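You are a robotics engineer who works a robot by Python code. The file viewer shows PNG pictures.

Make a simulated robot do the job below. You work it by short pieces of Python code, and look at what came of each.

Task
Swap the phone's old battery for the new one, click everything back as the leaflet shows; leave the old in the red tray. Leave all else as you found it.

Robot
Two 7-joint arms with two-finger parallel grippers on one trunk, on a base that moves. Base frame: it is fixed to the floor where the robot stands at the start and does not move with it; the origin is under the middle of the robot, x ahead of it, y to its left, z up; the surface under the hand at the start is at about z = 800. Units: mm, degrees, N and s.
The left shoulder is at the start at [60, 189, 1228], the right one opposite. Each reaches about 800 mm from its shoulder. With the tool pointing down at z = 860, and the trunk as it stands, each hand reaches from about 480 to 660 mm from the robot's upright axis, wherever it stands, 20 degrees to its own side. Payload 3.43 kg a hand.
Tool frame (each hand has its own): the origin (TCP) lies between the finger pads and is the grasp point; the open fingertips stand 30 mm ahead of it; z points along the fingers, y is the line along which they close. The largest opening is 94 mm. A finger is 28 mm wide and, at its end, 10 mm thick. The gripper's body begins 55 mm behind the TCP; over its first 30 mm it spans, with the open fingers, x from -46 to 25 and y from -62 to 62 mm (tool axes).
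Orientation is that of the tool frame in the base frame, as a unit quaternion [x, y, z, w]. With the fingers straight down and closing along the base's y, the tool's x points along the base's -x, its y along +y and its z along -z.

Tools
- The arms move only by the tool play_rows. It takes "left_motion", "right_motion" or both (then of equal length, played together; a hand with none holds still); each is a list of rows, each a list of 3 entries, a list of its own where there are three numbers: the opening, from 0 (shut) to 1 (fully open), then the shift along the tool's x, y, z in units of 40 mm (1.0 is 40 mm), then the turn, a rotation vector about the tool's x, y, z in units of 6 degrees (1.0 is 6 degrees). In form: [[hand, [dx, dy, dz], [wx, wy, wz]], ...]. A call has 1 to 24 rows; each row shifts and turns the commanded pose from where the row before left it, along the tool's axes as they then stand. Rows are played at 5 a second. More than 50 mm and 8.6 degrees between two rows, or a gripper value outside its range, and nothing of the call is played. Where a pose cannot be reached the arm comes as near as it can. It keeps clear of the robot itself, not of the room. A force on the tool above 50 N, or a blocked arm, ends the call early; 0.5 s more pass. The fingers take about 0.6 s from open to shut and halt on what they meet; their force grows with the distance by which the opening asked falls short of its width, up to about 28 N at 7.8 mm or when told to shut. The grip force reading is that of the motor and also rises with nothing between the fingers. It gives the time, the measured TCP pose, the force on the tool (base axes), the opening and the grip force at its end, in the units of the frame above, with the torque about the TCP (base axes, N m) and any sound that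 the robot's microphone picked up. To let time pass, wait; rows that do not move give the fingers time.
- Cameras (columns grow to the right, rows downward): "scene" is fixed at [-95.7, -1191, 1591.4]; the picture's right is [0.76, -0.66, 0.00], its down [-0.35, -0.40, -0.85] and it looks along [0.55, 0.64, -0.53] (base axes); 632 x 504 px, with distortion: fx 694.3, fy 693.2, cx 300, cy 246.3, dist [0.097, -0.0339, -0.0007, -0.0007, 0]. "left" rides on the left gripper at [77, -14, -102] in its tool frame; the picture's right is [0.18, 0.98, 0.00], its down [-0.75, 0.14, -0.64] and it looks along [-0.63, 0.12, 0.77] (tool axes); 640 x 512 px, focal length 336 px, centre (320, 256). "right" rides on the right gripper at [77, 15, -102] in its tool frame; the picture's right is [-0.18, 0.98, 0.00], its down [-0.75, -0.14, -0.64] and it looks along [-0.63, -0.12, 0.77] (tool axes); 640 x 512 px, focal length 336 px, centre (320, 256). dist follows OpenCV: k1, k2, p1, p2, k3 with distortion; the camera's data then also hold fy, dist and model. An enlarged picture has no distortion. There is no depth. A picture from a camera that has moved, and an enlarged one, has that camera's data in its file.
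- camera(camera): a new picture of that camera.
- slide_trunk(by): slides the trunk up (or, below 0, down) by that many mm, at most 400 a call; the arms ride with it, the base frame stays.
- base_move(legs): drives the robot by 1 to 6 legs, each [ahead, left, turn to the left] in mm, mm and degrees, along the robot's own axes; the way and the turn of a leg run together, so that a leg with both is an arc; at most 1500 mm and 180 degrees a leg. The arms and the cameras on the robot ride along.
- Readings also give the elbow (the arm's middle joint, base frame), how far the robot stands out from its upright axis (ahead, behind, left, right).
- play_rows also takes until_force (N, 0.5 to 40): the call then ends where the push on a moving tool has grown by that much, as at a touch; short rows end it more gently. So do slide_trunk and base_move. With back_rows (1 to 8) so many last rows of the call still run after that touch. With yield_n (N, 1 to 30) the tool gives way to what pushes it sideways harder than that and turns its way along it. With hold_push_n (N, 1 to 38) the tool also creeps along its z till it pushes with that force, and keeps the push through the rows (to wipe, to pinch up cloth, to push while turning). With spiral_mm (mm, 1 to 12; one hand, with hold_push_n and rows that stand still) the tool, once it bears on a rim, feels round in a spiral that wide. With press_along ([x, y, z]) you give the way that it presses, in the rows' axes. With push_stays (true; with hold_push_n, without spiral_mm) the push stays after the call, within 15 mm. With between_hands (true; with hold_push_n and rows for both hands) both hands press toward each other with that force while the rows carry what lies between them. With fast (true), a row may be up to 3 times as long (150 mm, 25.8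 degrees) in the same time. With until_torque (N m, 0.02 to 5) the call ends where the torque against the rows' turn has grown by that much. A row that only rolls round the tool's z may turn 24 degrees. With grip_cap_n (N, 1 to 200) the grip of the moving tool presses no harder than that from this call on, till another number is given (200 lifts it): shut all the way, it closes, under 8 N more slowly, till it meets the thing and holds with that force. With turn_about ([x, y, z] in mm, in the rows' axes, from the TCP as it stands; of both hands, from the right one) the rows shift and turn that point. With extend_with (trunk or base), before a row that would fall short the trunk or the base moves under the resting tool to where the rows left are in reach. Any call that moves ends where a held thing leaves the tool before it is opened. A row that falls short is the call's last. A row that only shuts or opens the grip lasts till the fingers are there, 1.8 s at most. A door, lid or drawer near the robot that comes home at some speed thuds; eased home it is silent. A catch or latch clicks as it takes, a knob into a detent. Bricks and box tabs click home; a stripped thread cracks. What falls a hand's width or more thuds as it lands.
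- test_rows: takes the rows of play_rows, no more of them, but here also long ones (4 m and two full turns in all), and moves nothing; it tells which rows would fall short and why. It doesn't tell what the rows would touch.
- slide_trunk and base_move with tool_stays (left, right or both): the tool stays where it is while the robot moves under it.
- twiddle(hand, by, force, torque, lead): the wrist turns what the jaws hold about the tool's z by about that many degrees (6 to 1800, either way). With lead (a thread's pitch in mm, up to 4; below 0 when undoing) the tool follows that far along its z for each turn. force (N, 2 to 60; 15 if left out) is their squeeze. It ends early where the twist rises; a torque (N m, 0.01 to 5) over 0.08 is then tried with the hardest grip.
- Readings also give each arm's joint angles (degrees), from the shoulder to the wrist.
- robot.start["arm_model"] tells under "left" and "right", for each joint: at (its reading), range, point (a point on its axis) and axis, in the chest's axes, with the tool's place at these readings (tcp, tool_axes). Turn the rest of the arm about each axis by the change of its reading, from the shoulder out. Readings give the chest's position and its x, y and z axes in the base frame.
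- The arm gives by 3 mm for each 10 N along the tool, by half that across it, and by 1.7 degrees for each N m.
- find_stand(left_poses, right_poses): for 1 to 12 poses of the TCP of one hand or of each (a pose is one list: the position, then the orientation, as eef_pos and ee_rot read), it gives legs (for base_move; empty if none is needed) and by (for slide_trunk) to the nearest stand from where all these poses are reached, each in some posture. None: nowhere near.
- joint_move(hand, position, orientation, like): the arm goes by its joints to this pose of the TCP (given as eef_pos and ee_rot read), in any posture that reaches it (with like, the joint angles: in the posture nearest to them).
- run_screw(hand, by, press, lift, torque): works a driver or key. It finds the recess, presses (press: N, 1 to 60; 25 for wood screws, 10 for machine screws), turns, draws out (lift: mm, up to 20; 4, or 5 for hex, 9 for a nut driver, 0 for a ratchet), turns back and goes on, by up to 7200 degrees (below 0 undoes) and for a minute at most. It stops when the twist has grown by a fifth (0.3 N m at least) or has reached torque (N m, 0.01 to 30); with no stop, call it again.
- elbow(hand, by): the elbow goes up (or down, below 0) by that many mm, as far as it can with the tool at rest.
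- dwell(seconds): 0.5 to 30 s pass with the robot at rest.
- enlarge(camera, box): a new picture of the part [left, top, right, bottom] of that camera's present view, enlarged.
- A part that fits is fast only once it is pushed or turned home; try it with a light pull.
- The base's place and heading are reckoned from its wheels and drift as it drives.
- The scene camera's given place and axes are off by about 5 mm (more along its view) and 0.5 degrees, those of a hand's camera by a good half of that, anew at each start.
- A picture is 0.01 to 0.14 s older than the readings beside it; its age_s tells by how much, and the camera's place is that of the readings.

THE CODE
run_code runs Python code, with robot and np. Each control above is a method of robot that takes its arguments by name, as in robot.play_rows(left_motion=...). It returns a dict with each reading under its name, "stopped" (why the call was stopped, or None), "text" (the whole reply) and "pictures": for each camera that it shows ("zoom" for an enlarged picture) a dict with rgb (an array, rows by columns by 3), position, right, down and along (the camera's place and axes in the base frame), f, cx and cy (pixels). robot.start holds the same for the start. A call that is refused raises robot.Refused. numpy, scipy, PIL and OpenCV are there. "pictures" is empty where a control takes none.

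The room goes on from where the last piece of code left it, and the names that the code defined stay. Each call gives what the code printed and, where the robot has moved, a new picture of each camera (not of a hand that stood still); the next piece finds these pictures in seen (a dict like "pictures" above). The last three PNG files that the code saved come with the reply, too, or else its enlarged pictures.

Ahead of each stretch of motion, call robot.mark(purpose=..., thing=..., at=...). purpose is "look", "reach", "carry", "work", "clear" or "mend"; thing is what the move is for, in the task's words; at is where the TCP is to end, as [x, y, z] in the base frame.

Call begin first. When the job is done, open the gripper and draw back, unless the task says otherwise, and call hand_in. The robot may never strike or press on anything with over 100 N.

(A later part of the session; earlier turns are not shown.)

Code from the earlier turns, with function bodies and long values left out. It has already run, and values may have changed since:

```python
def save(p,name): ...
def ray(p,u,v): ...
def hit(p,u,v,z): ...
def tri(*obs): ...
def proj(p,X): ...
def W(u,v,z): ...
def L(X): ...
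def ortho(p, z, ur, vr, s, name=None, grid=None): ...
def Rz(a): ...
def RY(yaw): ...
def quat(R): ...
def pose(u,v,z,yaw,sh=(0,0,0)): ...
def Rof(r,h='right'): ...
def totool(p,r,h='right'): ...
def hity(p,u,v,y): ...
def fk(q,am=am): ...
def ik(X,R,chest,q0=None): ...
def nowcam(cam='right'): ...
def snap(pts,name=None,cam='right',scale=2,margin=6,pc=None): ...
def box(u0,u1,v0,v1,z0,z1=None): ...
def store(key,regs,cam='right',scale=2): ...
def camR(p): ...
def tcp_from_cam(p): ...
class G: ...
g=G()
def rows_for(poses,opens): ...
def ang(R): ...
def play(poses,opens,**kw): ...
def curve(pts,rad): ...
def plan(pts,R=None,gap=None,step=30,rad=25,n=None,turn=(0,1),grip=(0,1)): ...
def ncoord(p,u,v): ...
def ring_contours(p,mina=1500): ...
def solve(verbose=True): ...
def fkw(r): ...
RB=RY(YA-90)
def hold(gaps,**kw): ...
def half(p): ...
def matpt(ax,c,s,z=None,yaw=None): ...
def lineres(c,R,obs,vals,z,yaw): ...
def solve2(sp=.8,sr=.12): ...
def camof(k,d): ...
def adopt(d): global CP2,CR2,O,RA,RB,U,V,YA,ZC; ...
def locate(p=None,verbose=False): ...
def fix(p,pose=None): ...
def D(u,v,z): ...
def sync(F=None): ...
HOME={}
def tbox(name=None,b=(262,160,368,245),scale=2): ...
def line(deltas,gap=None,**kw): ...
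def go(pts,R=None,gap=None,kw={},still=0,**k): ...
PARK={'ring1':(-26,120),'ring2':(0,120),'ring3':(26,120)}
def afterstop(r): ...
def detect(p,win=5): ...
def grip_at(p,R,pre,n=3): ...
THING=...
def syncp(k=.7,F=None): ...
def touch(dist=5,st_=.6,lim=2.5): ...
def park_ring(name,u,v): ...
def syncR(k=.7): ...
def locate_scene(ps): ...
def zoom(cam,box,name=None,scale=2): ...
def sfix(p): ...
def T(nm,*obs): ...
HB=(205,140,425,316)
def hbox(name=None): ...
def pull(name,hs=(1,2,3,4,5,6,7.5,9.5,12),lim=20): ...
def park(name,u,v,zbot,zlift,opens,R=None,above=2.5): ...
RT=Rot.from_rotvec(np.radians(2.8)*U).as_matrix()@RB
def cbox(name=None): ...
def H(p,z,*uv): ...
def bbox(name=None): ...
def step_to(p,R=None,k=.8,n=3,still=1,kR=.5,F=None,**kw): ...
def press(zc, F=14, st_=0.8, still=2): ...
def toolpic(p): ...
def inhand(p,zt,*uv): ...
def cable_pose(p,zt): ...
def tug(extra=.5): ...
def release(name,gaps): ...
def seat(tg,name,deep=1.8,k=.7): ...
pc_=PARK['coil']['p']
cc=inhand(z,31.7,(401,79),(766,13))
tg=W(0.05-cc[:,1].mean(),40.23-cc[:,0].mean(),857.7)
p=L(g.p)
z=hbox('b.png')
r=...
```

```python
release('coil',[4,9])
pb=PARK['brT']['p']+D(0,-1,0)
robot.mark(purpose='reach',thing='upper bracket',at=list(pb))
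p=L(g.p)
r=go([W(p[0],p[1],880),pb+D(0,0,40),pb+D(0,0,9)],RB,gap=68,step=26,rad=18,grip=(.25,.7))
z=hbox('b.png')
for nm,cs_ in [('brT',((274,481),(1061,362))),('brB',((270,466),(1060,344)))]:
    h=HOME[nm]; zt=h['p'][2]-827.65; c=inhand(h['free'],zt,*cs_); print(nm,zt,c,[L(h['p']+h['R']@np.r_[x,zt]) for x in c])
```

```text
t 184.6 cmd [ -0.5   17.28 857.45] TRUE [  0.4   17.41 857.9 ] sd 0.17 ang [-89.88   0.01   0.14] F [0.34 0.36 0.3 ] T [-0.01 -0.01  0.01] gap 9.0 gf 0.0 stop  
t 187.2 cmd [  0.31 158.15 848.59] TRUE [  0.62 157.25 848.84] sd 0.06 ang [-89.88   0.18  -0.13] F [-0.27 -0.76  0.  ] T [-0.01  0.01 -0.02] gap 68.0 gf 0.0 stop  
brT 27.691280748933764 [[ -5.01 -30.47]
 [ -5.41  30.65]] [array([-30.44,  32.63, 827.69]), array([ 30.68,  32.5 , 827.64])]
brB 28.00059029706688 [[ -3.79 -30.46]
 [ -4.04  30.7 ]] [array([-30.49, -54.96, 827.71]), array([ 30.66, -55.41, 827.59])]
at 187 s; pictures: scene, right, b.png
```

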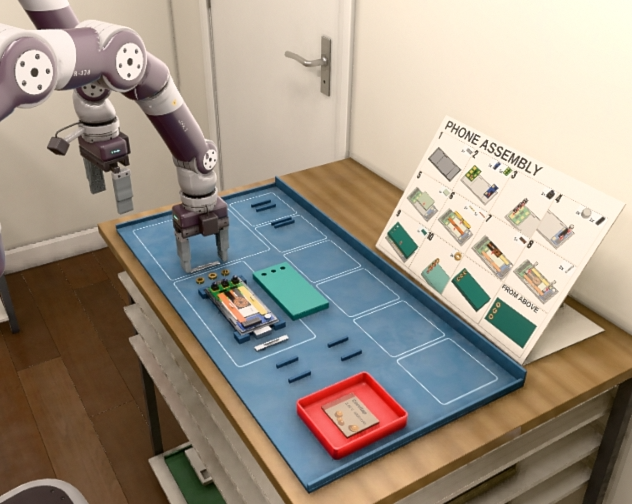

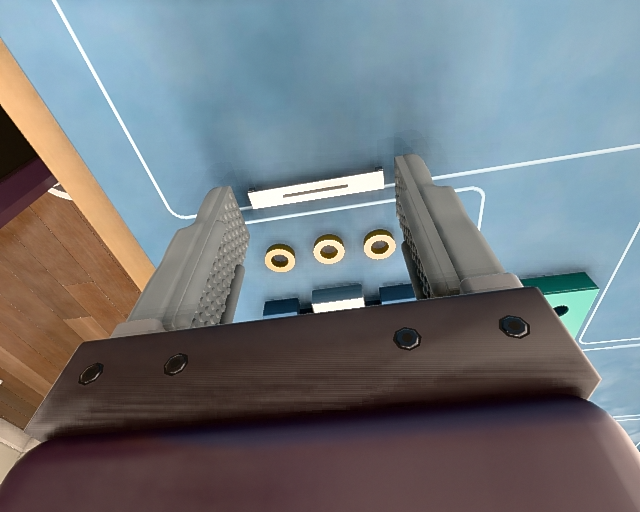

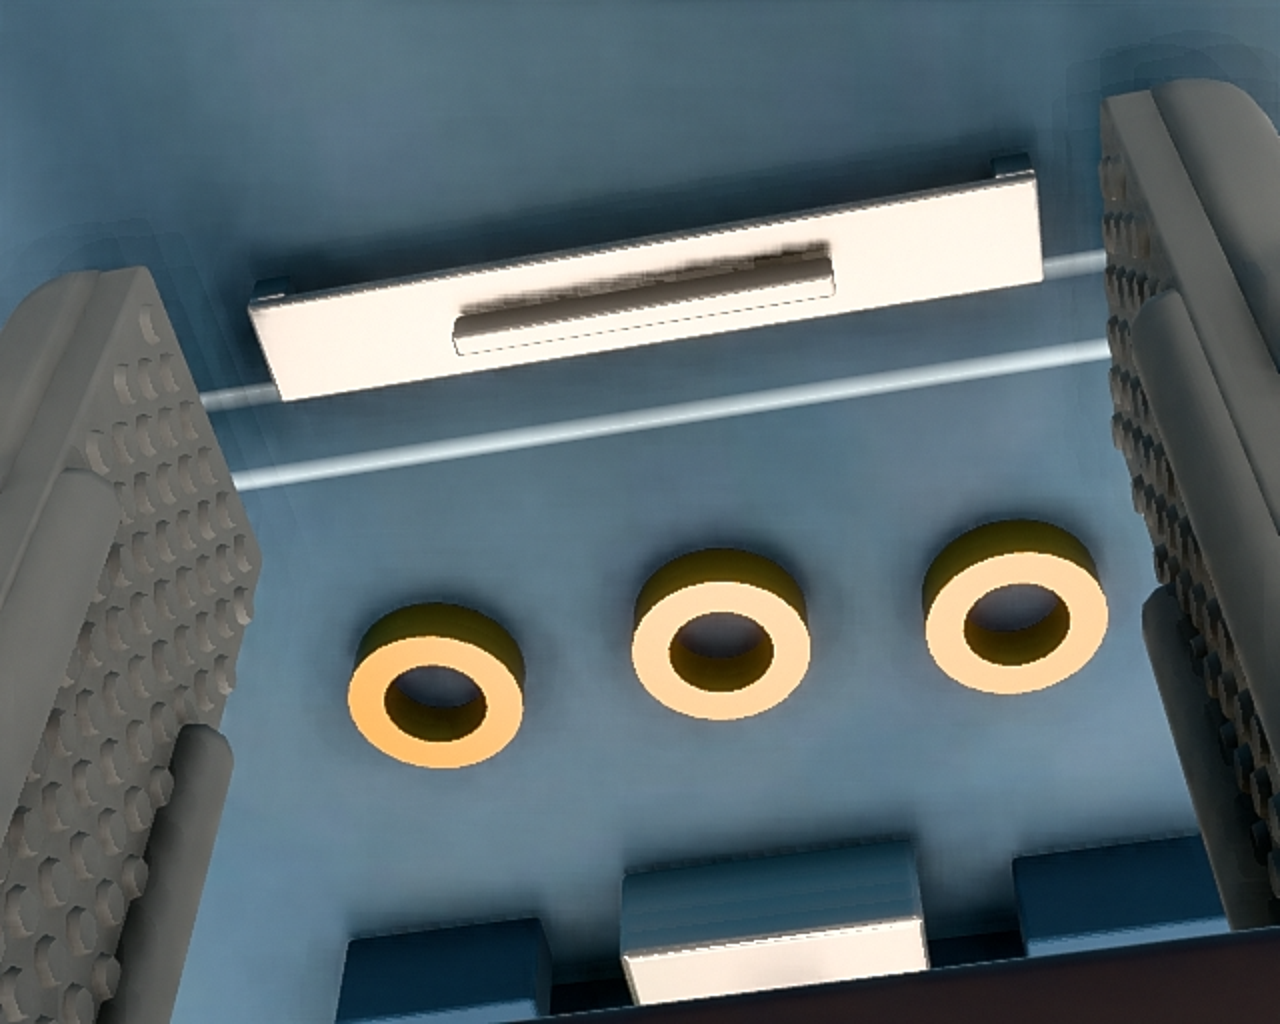

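```python
import inspect
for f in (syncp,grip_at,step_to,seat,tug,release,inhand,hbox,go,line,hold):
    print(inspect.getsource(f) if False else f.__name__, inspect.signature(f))
print(pb, g.p, g.cp)
syncp(.6); grip_at(pb,RB,63.5,n=4)
pT=hbox('brT_inhand')
print(g.p,g.cp,g.F)
```

```text
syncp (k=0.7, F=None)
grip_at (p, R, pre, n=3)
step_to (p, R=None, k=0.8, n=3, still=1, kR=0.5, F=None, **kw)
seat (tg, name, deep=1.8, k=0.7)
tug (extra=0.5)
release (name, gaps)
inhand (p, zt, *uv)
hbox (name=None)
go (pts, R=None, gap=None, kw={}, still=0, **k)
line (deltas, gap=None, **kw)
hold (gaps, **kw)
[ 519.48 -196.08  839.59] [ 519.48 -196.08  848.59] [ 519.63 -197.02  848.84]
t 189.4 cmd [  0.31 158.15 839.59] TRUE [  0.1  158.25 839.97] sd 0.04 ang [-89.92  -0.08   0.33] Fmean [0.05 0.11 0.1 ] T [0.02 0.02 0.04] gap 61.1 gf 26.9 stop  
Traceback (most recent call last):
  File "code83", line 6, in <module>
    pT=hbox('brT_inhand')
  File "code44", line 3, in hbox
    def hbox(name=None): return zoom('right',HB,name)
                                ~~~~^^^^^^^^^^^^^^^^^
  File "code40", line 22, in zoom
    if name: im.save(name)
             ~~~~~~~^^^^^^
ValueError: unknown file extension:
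at 189 s; pictures: scene, right, 479_zoom.png
```

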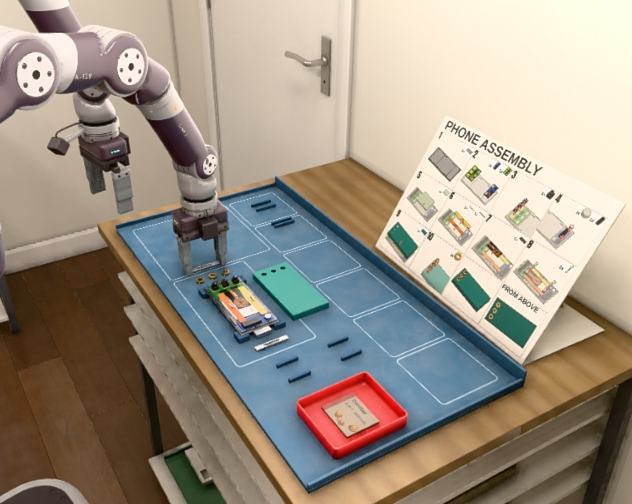

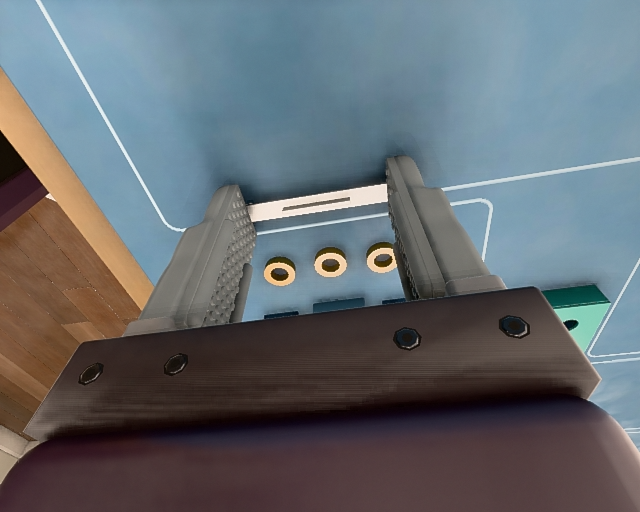

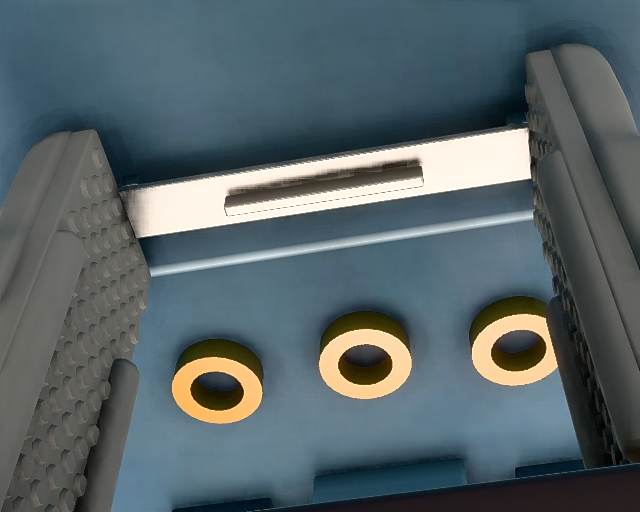

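```python
pT=hbox('brT_inhand.png')
print(HB, pT['rgb'].shape, L(g.p), L(g.cp), g.F)
print(HOME['brT'].keys(), PARK['brT'].keys())
```

```text
(205, 140, 425, 316) (1024, 1280, 3) [  0.31 158.15 839.59] [  0.1  158.25 839.97] [0.05 0.11 0.1 ]
dict_keys(['p', 'R', 'F', 'hand', 'hb', 'full', 'gap', 'free', 'freet', 'freefull', 'freep']) dict_keys(['p', 'R', 'held', 'heldt', 'full', 'p2', 'R2', 'rel', 'relt', 'full2'])
at 189 s; pictures: brT_inhand.png
```

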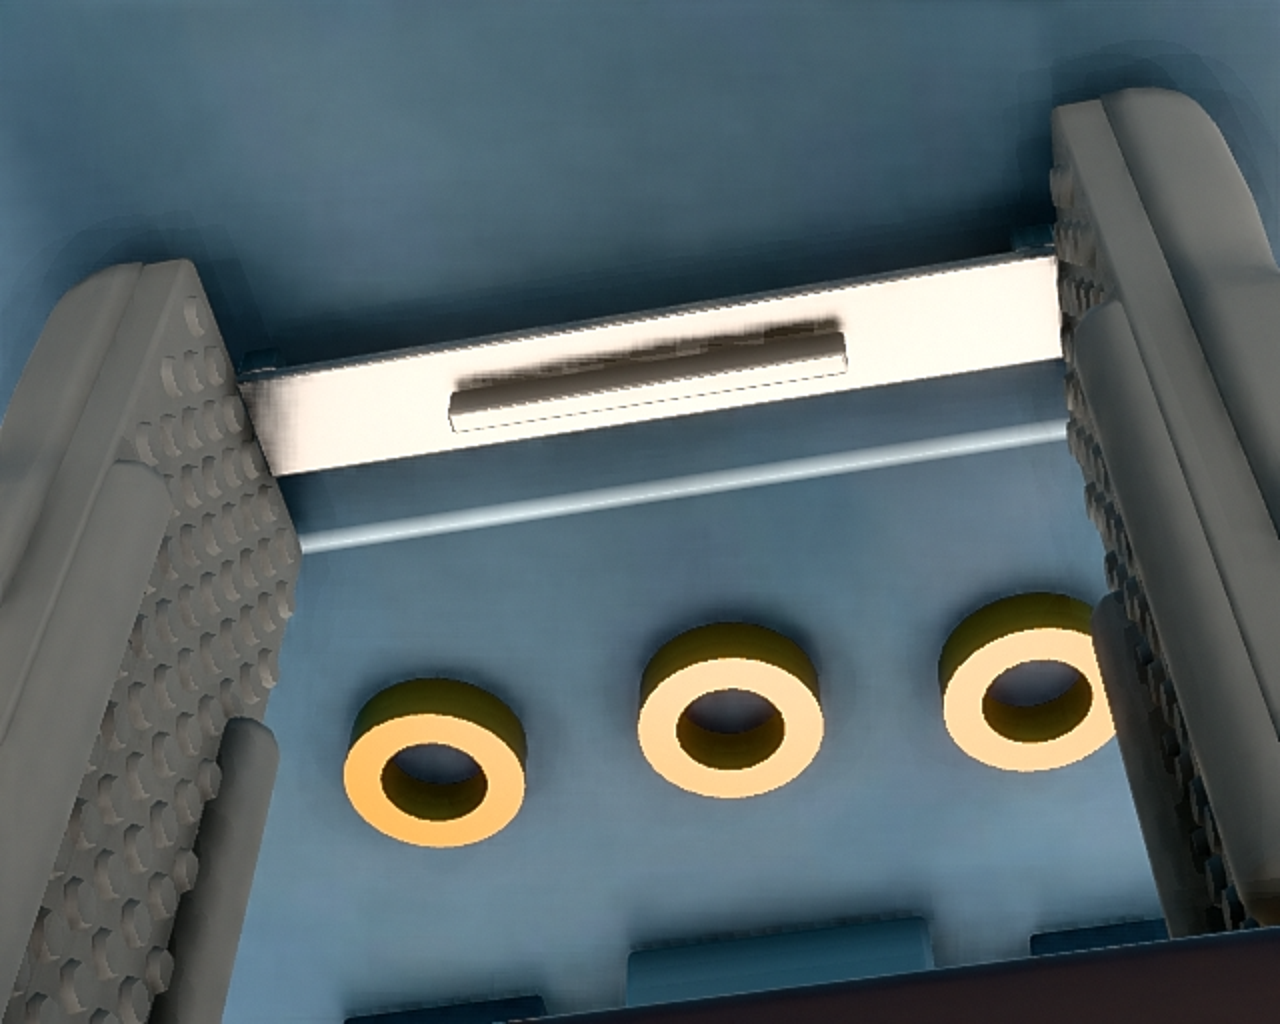

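```python
zt=L(g.cp)[2]-811.85
print(zt)
c=inhand(pT,zt,(274,476),(1060,358)); print(c)
print(inhand(pT,855.34-827.65,(274,481),(1061,362)))
print(HOME['brT']['p'],PARK['brT']['p'], L(HOME['brT']['p']))
from PIL import Image
im=Image.fromarray(HOME['brT']['free']['rgb']); im.save('ref_brT.png'); print(im.size)
Image.fromarray(HOME['brT']['hb']['rgb']).save('ref_brT_hb.png')
```

```text
28.11676770402721
[[ -4.82 -30.48]
 [ -5.32  30.65]]
[[ -5.01 -30.47]
 [ -5.41  30.65]]
[ 498.33 -314.51  855.34] [ 519.65 -195.09  839.59] [  0.03  37.84 855.34]
(1280, 1024)
at 189 s; pictures: ref_brT.png, ref_brT_hb.png
```

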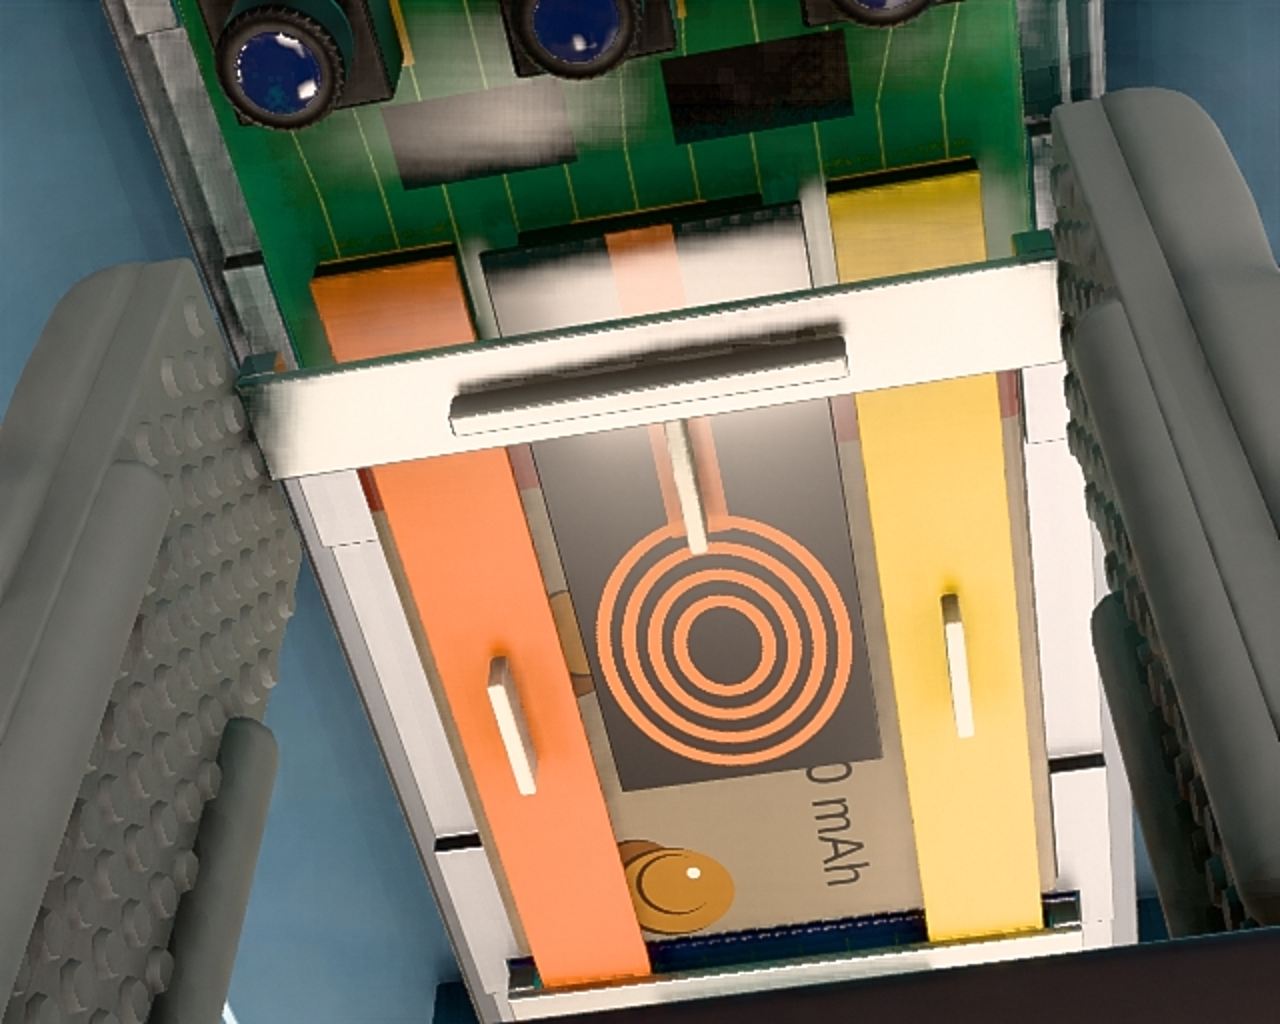

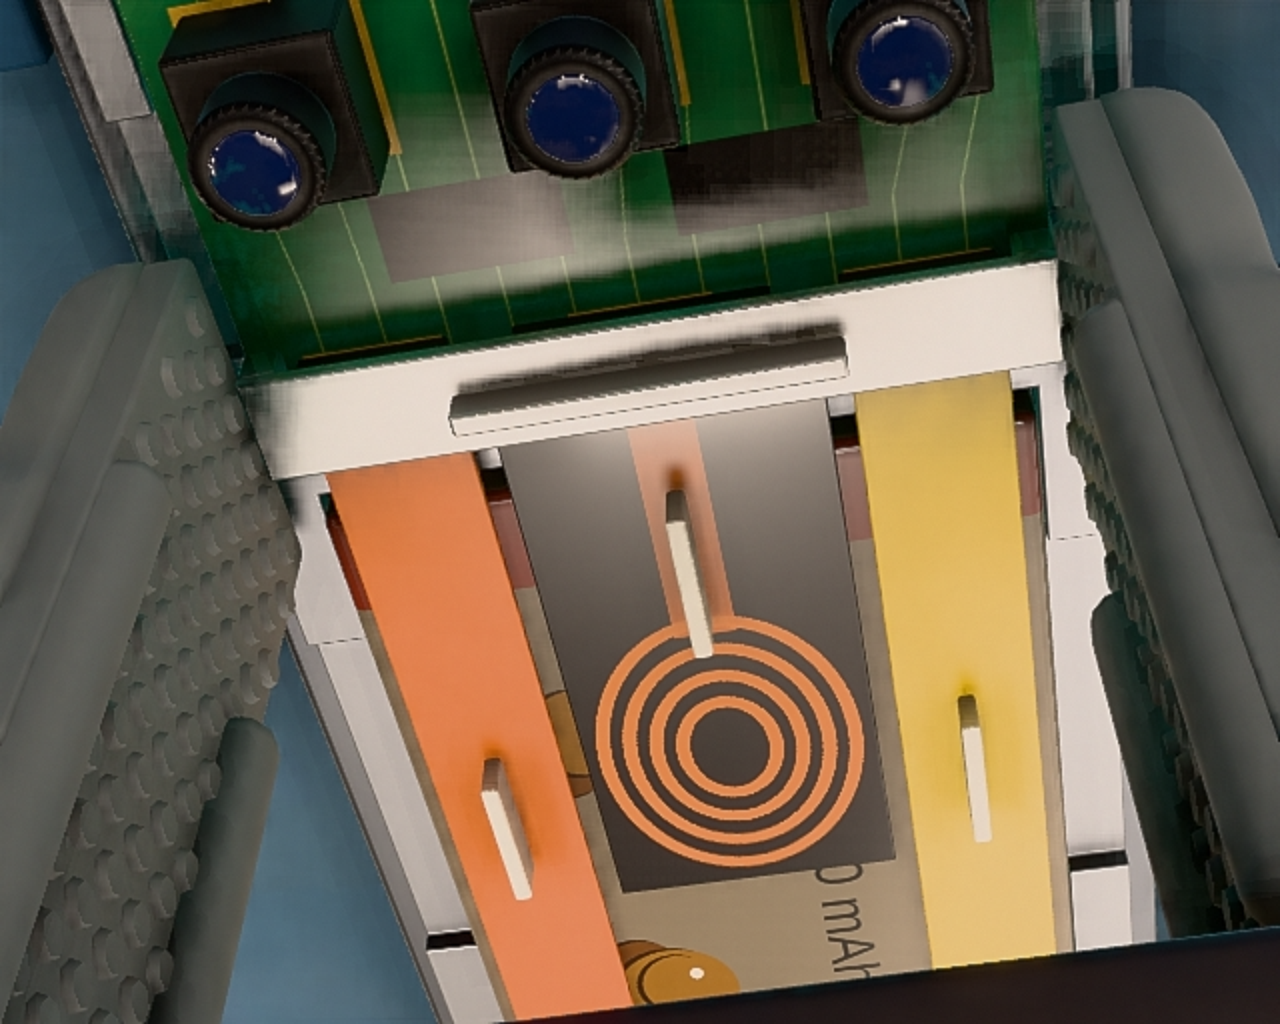

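```python
tg=W(0.03,37.70,855.75)
robot.mark(purpose='carry',thing=THING['brT'],at=tg.tolist())
syncp(.3,g.F)
p0=L(g.p)
go([W(p0[0],p0[1],868),W(0.1,110,884),W(0.03,37.7,884),tg+D(0,0,5)],RB,still=1)
step_to(tg+D(0,0,1.8),RB,k=.6)
_=hbox('brT_hover.png')
```

```text
t 191.7 cmd [  0.03  37.7  860.75] TRUE [  0.2   37.85 861.22] sd 0.16 ang [-89.9    0.06  -0.  ] F [-0.89  0.45  0.6 ] T [-0.02 -0.    0.03] gap 61.1 gf 27.9 stop  
t 192.6 cmd [  0.03  37.7  857.55] TRUE [ -0.21  37.7  857.5 ] sd 0.18 ang [-89.91   0.06   0.02] F [ 0.91 -0.55  0.1 ] T [ 0.01 -0.03  0.01] gap 61.1 gf 27.6 stop  
     err [-0.24 -0.   -0.05]
at 193 s; pictures: scene, right, brT_hover.png
```

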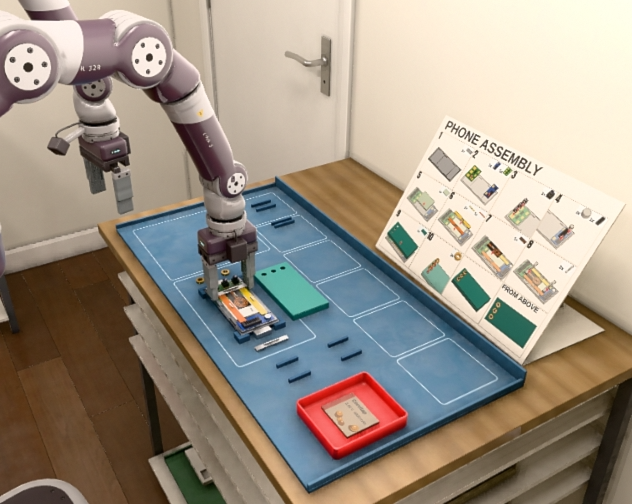

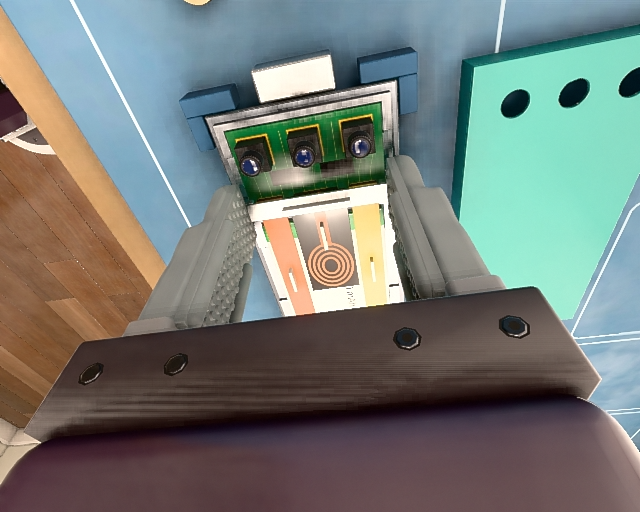

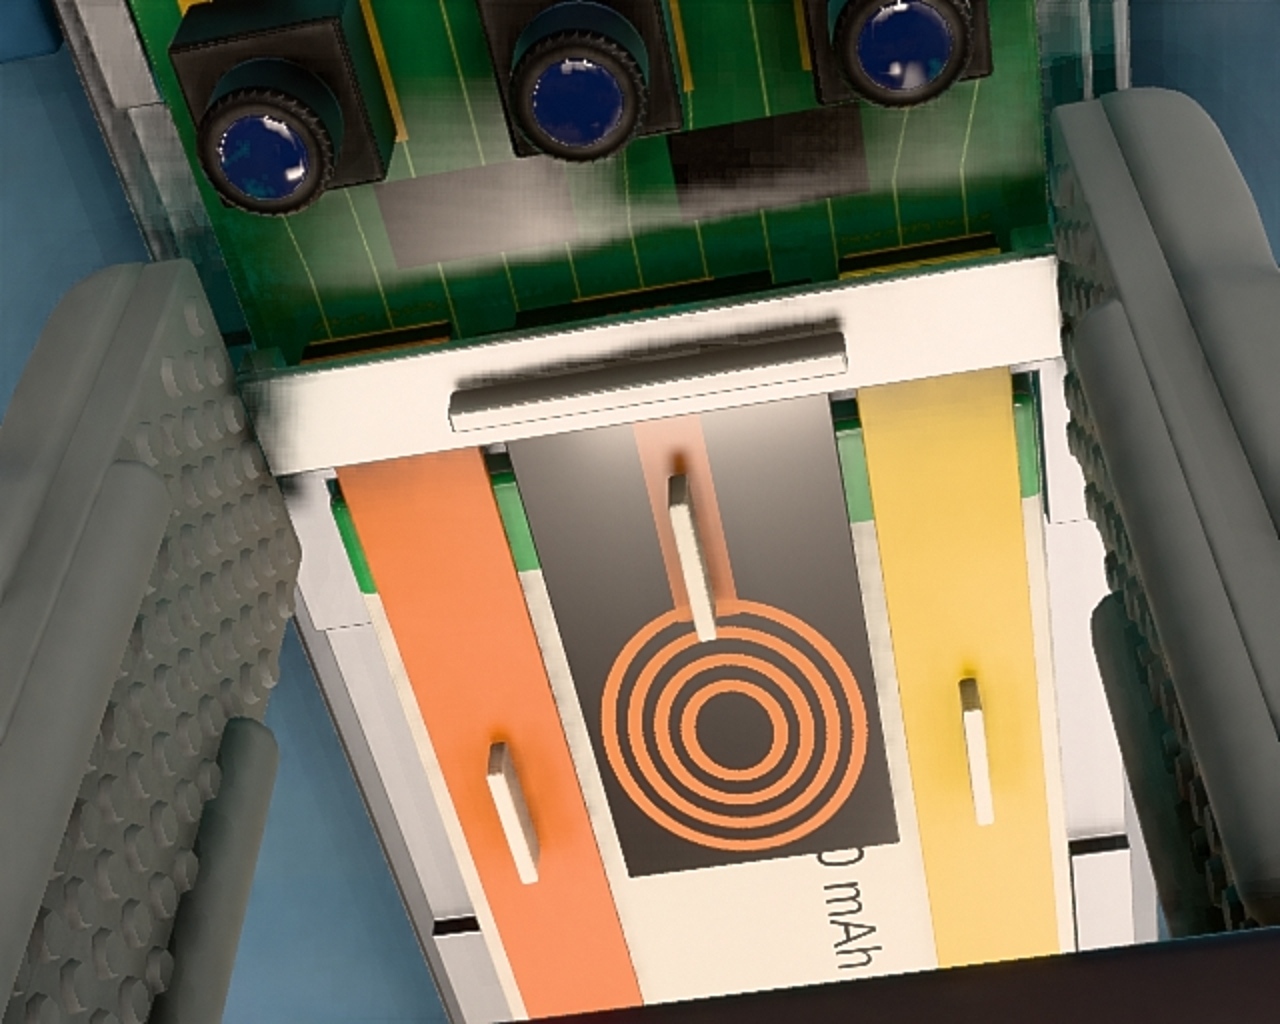

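```python
r,e=seat(tg,'brT')
print(r.get('heard'),e)
_=hbox('brT_seat.png')
```

```text
t 194.1 cmd [  0.03  37.7  853.95] TRUE [  0.08  37.47 855.49] sd 0.19 ang [-89.93   0.12  -0.03] Fmean [-0.55 -0.79  5.29] T [-0.04  0.09 -0.01] gap 61.1 gf 28.2 stop  {'heard': 'snap'}
     err [ 0.05 -0.23 -0.26]
snap [ 0.05 -0.23 -0.26]
at 194 s; pictures: scene, brT_seat.png
```

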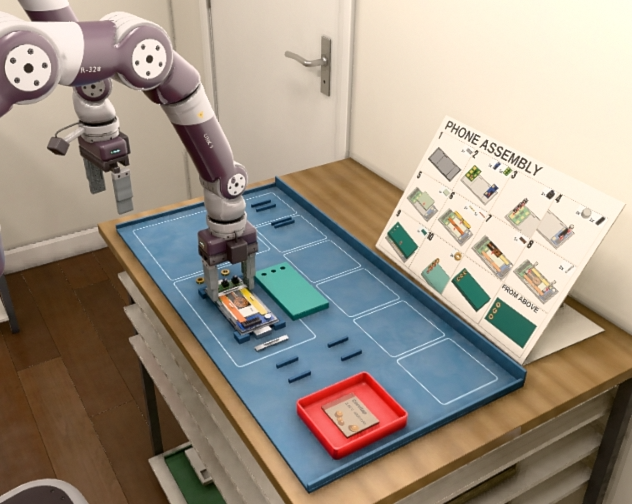

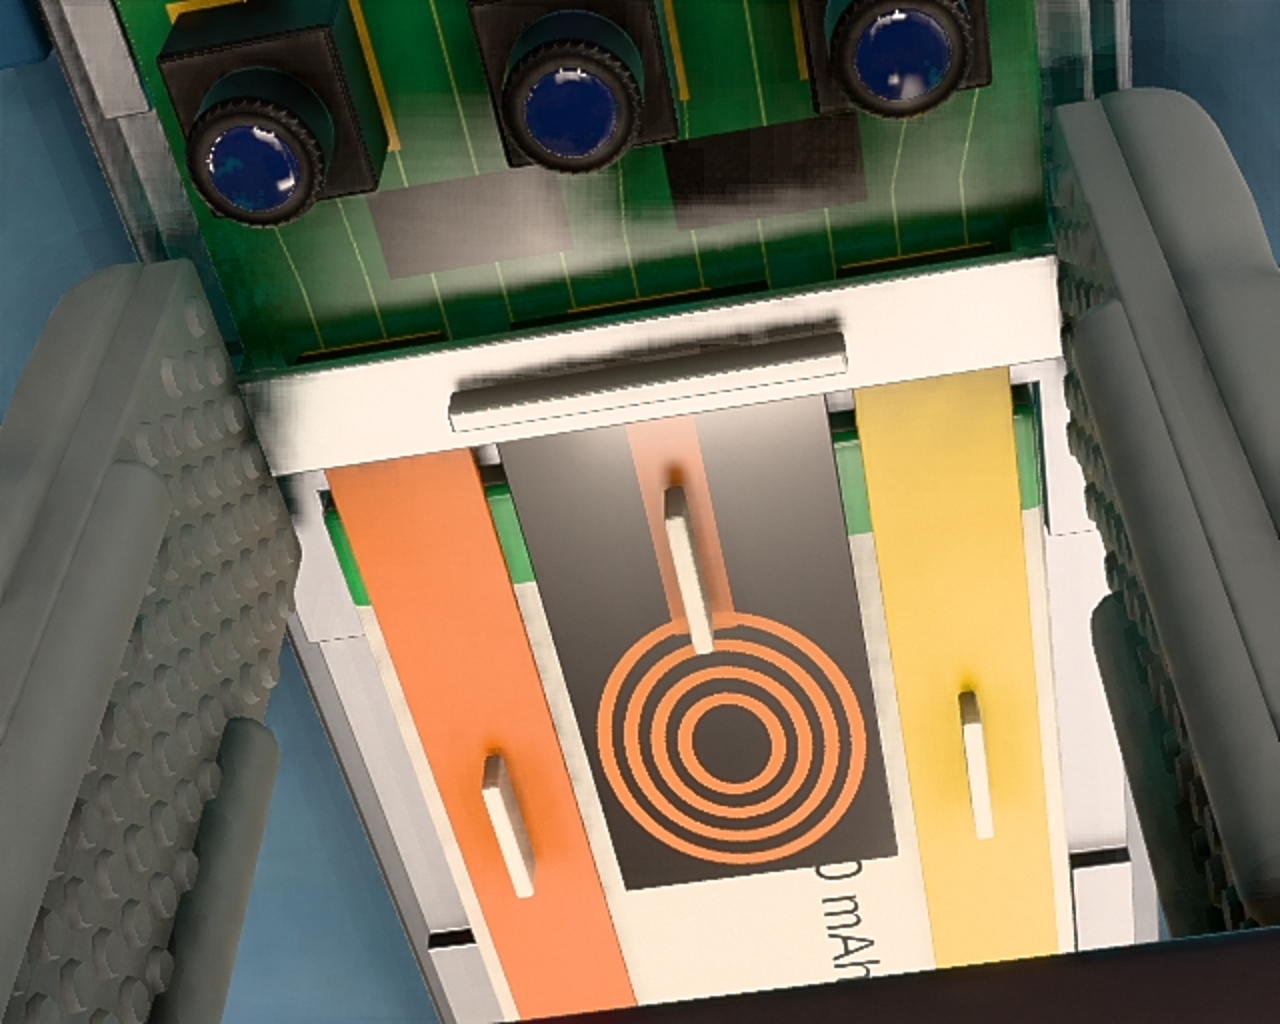

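```python
tug(1.2)
ok=g.F[2]<-0.8
print('held',ok)
if ok:
    release('brT',[63,68])
    pb=PARK['brB']['p'].copy(); print(L(pb))
    robot.mark(purpose='reach',thing=THING['brB'],at=pb.tolist())
    p0=L(g.p); lb=L(pb)
    go([W(p0[0],p0[1],872),W(lb[0],lb[1],872),pb+D(0,0,9)],RB,gap=68,still=1)
    _=hbox('brB_hover.png')
```

```text
t 195.2 cmd [ -0.05  37.58 856.9 ] TRUE [  0.04  37.48 855.51] sd 0.17 ang [-89.93   0.07  -0.06] Fmean [ 1.79 -2.08 -2.27] T [-0.07 -0.04  0.  ] gap 61.1 gf 27.7 stop  
     rose 0.02
held True
t 195.9 cmd [  0.22  37.27 855.55] TRUE [ -0.25  38.23 854.52] sd 0.18 ang [-89.93   0.11  -0.05] F [-0.18 -0.13 -0.8 ] T [ 0.03 -0.    0.02] gap 68.2 gf 0.0 stop  
[   1.77 -114.2   839.93]
t 198.1 cmd [   1.77 -114.2   848.93] TRUE [   1.69 -116.63  850.34] sd 0.04 ang [-89.91   0.23   0.11] F [ 0.03  0.41 -0.3 ] T [-0.01 -0.    0.02] gap 68.2 gf 0.0 stop
at 198 s; pictures: scene, right, brB_hover.png
```

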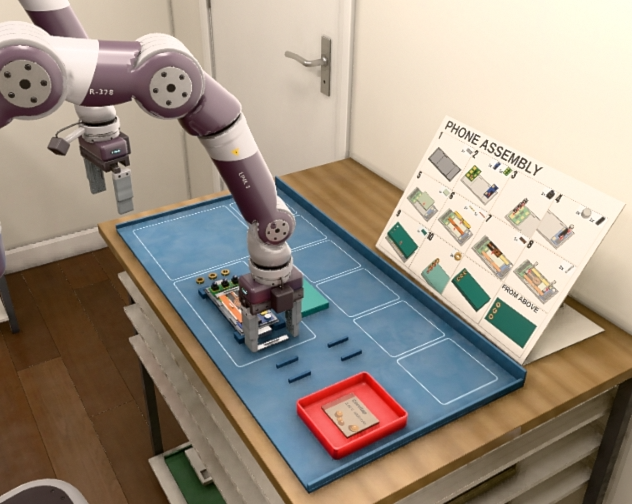

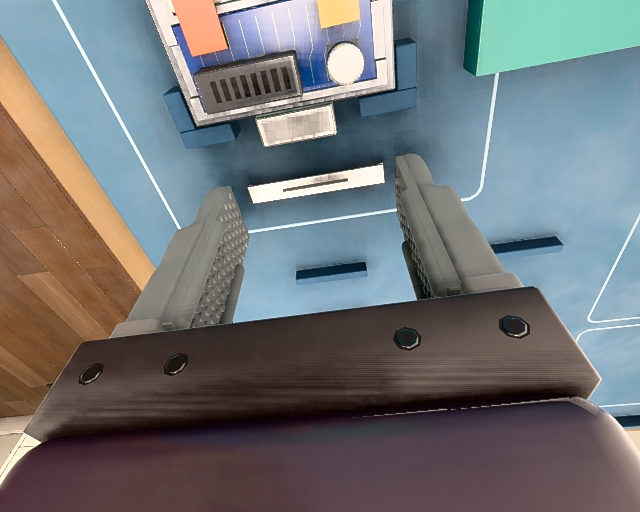

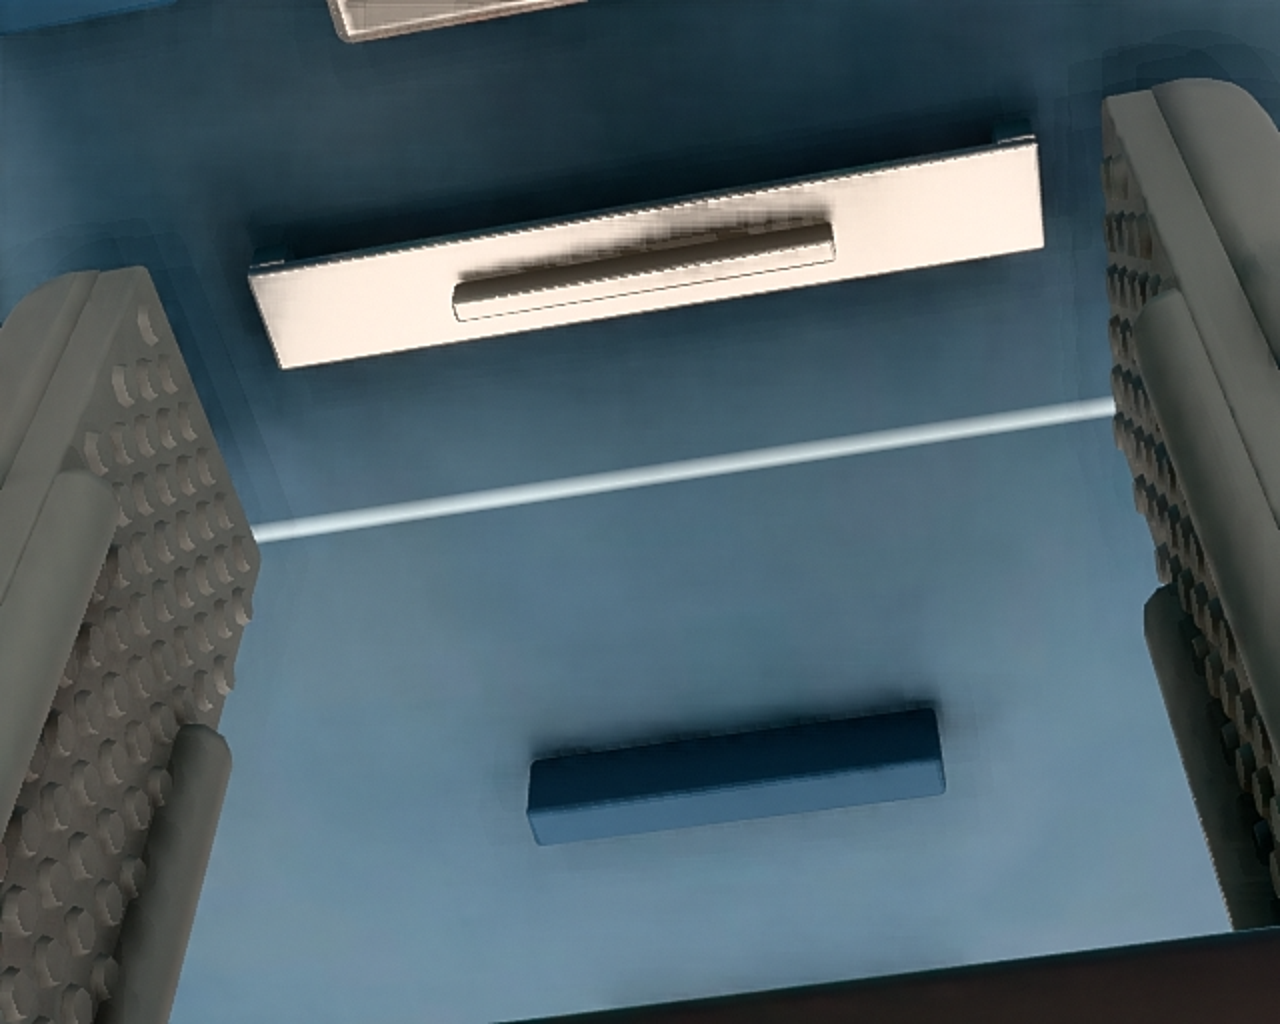

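```python
q=fix(_)
c=[L(x) if False else x for x in np.atleast_2d(H(q,811.85,(281,369),(1044,246),(250,274),(1036,141)))]
print(np.round(c,2))
```

```text
[[ -28.96 -118.06]
 [  32.71 -118.01]
 [ -28.73 -109.36]
 [  32.63 -109.2 ]]
at 198 s; pictures: none, as the robot has not moved
```

```python
pb=W(1.9,-114.0,839.9)
syncp(.6); grip_at(pb,RB,63.5,n=4)
pB=hbox('brB_inhand.png')
```

```text
t 200.4 cmd [   1.9 -114.   839.9] TRUE [   2.74 -113.19  838.31] sd 0.03 ang [-89.9    0.1   -0.05] Fmean [0.01 0.04 0.1 ] T [ 0.01 -0.04  0.02] gap 61.2 gf 28.1 stop
at 200 s; pictures: scene, right, brB_inhand.png
```

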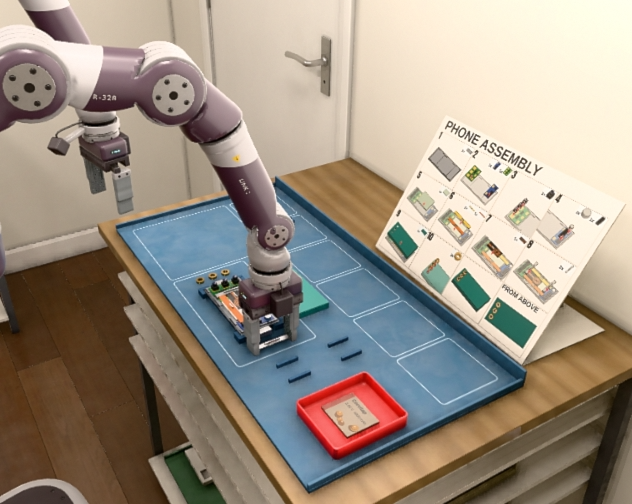

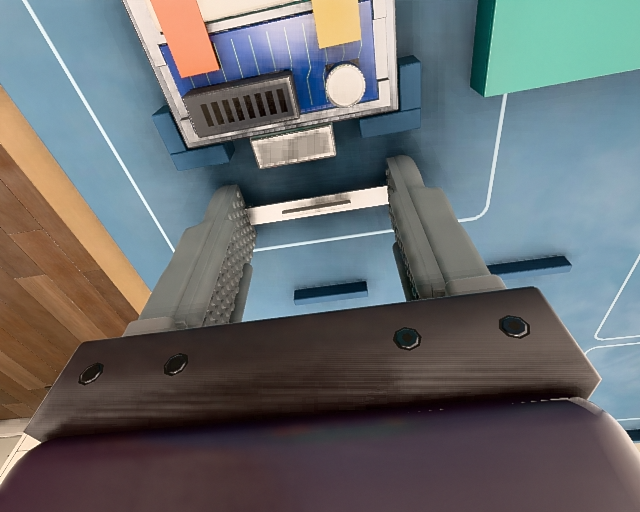

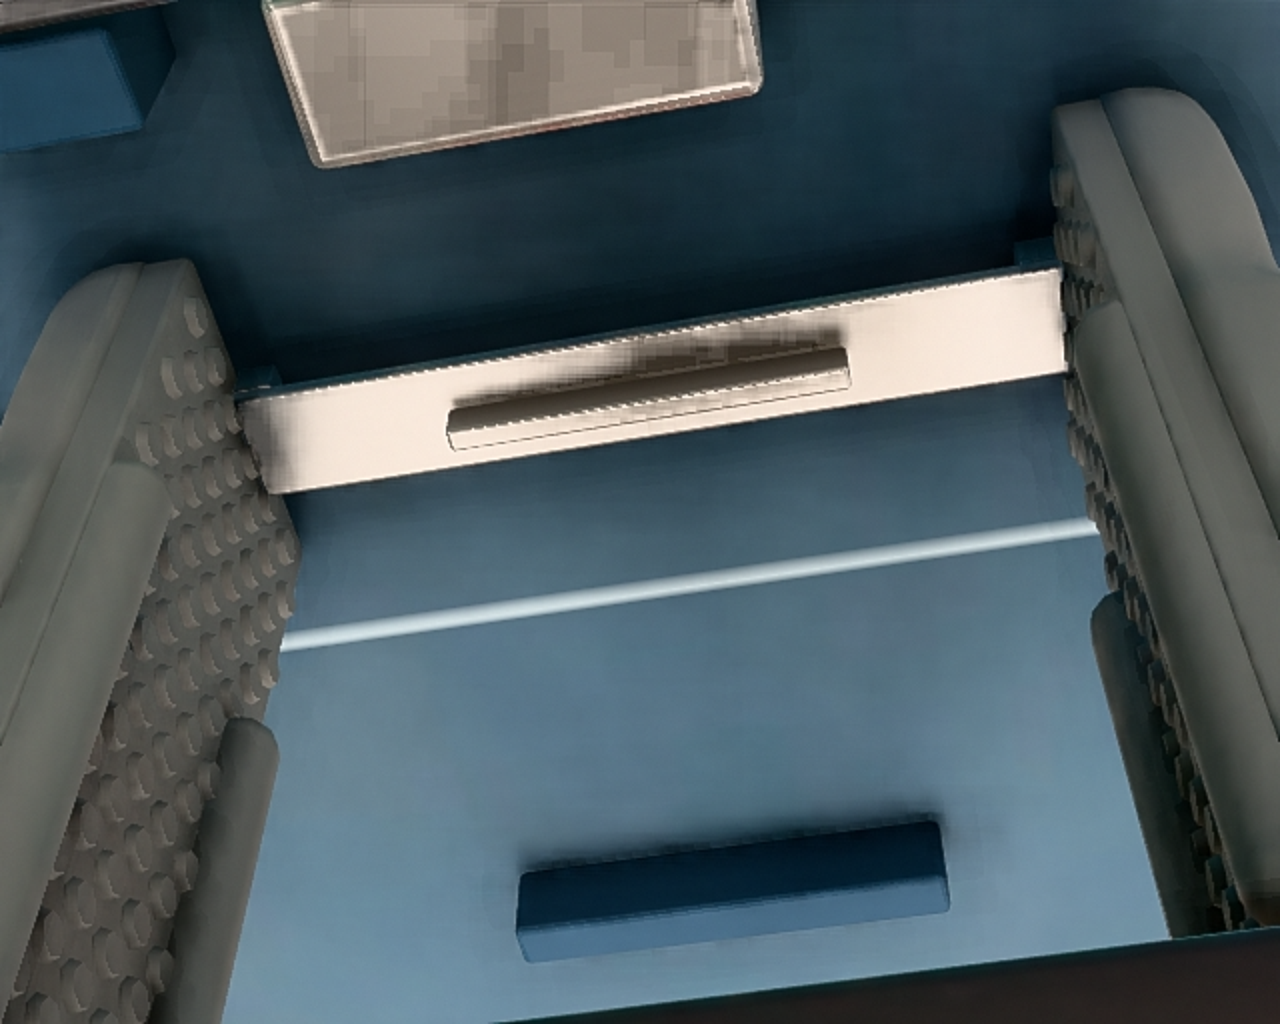

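```python
zt=L(g.cp)[2]-811.85
c=inhand(pB,zt,(270,493),(1066,373)); print(zt,c)
c0=inhand(pB,855.65-827.65,(270,466),(1060,344)); print(c0)
dv=c[:,0].mean()-c0[:,0].mean(); du=c[:,1].mean()-c0[:,1].mean()
tg=W(0.03-du,-51.27-dv,827.65+zt); print(L(tg))
robot.mark(purpose='carry',thing=THING['brB'],at=tg.tolist())
syncp(.3,g.F)
p0=L(g.p); lt=L(tg)
go([W(p0[0],p0[1],874),W(lt[0],lt[1],874),tg+D(0,0,5)],RB,still=1)
step_to(tg+D(0,0,1.8),RB,k=.6)
_=hbox('brB_hover2.png')
Image.fromarray(HOME['brB']['hb']['rgb']).save('ref_brB_hb.png')
```

```text
26.463813698860008 [[ -5.26 -30.68]
 [ -5.65  30.82]]
[[ -3.79 -30.46]
 [ -4.04  30.7 ]]
[  0.08 -49.73 854.11]
t 201.9 cmd [  0.08 -49.73 859.11] TRUE [ -0.39 -50.12 859.03] sd 0.07 ang [-89.9    0.07  -0.07] F [ 0.26  0.25 -0.6 ] T [0.01 0.   0.04] gap 61.2 gf 27.8 stop  
t 202.9 cmd [  0.08 -49.73 855.91] TRUE [ -0.09 -49.58 856.04] sd 0.08 ang [-89.91   0.08  -0.08] F [-0.71 -0.02 -0.4 ] T [-0.04  0.03  0.03] gap 61.2 gf 28.2 stop  
     err [-0.17  0.15  0.12]
at 203 s; pictures: scene, right, brB_hover2.png, ref_brB_hb.png
```

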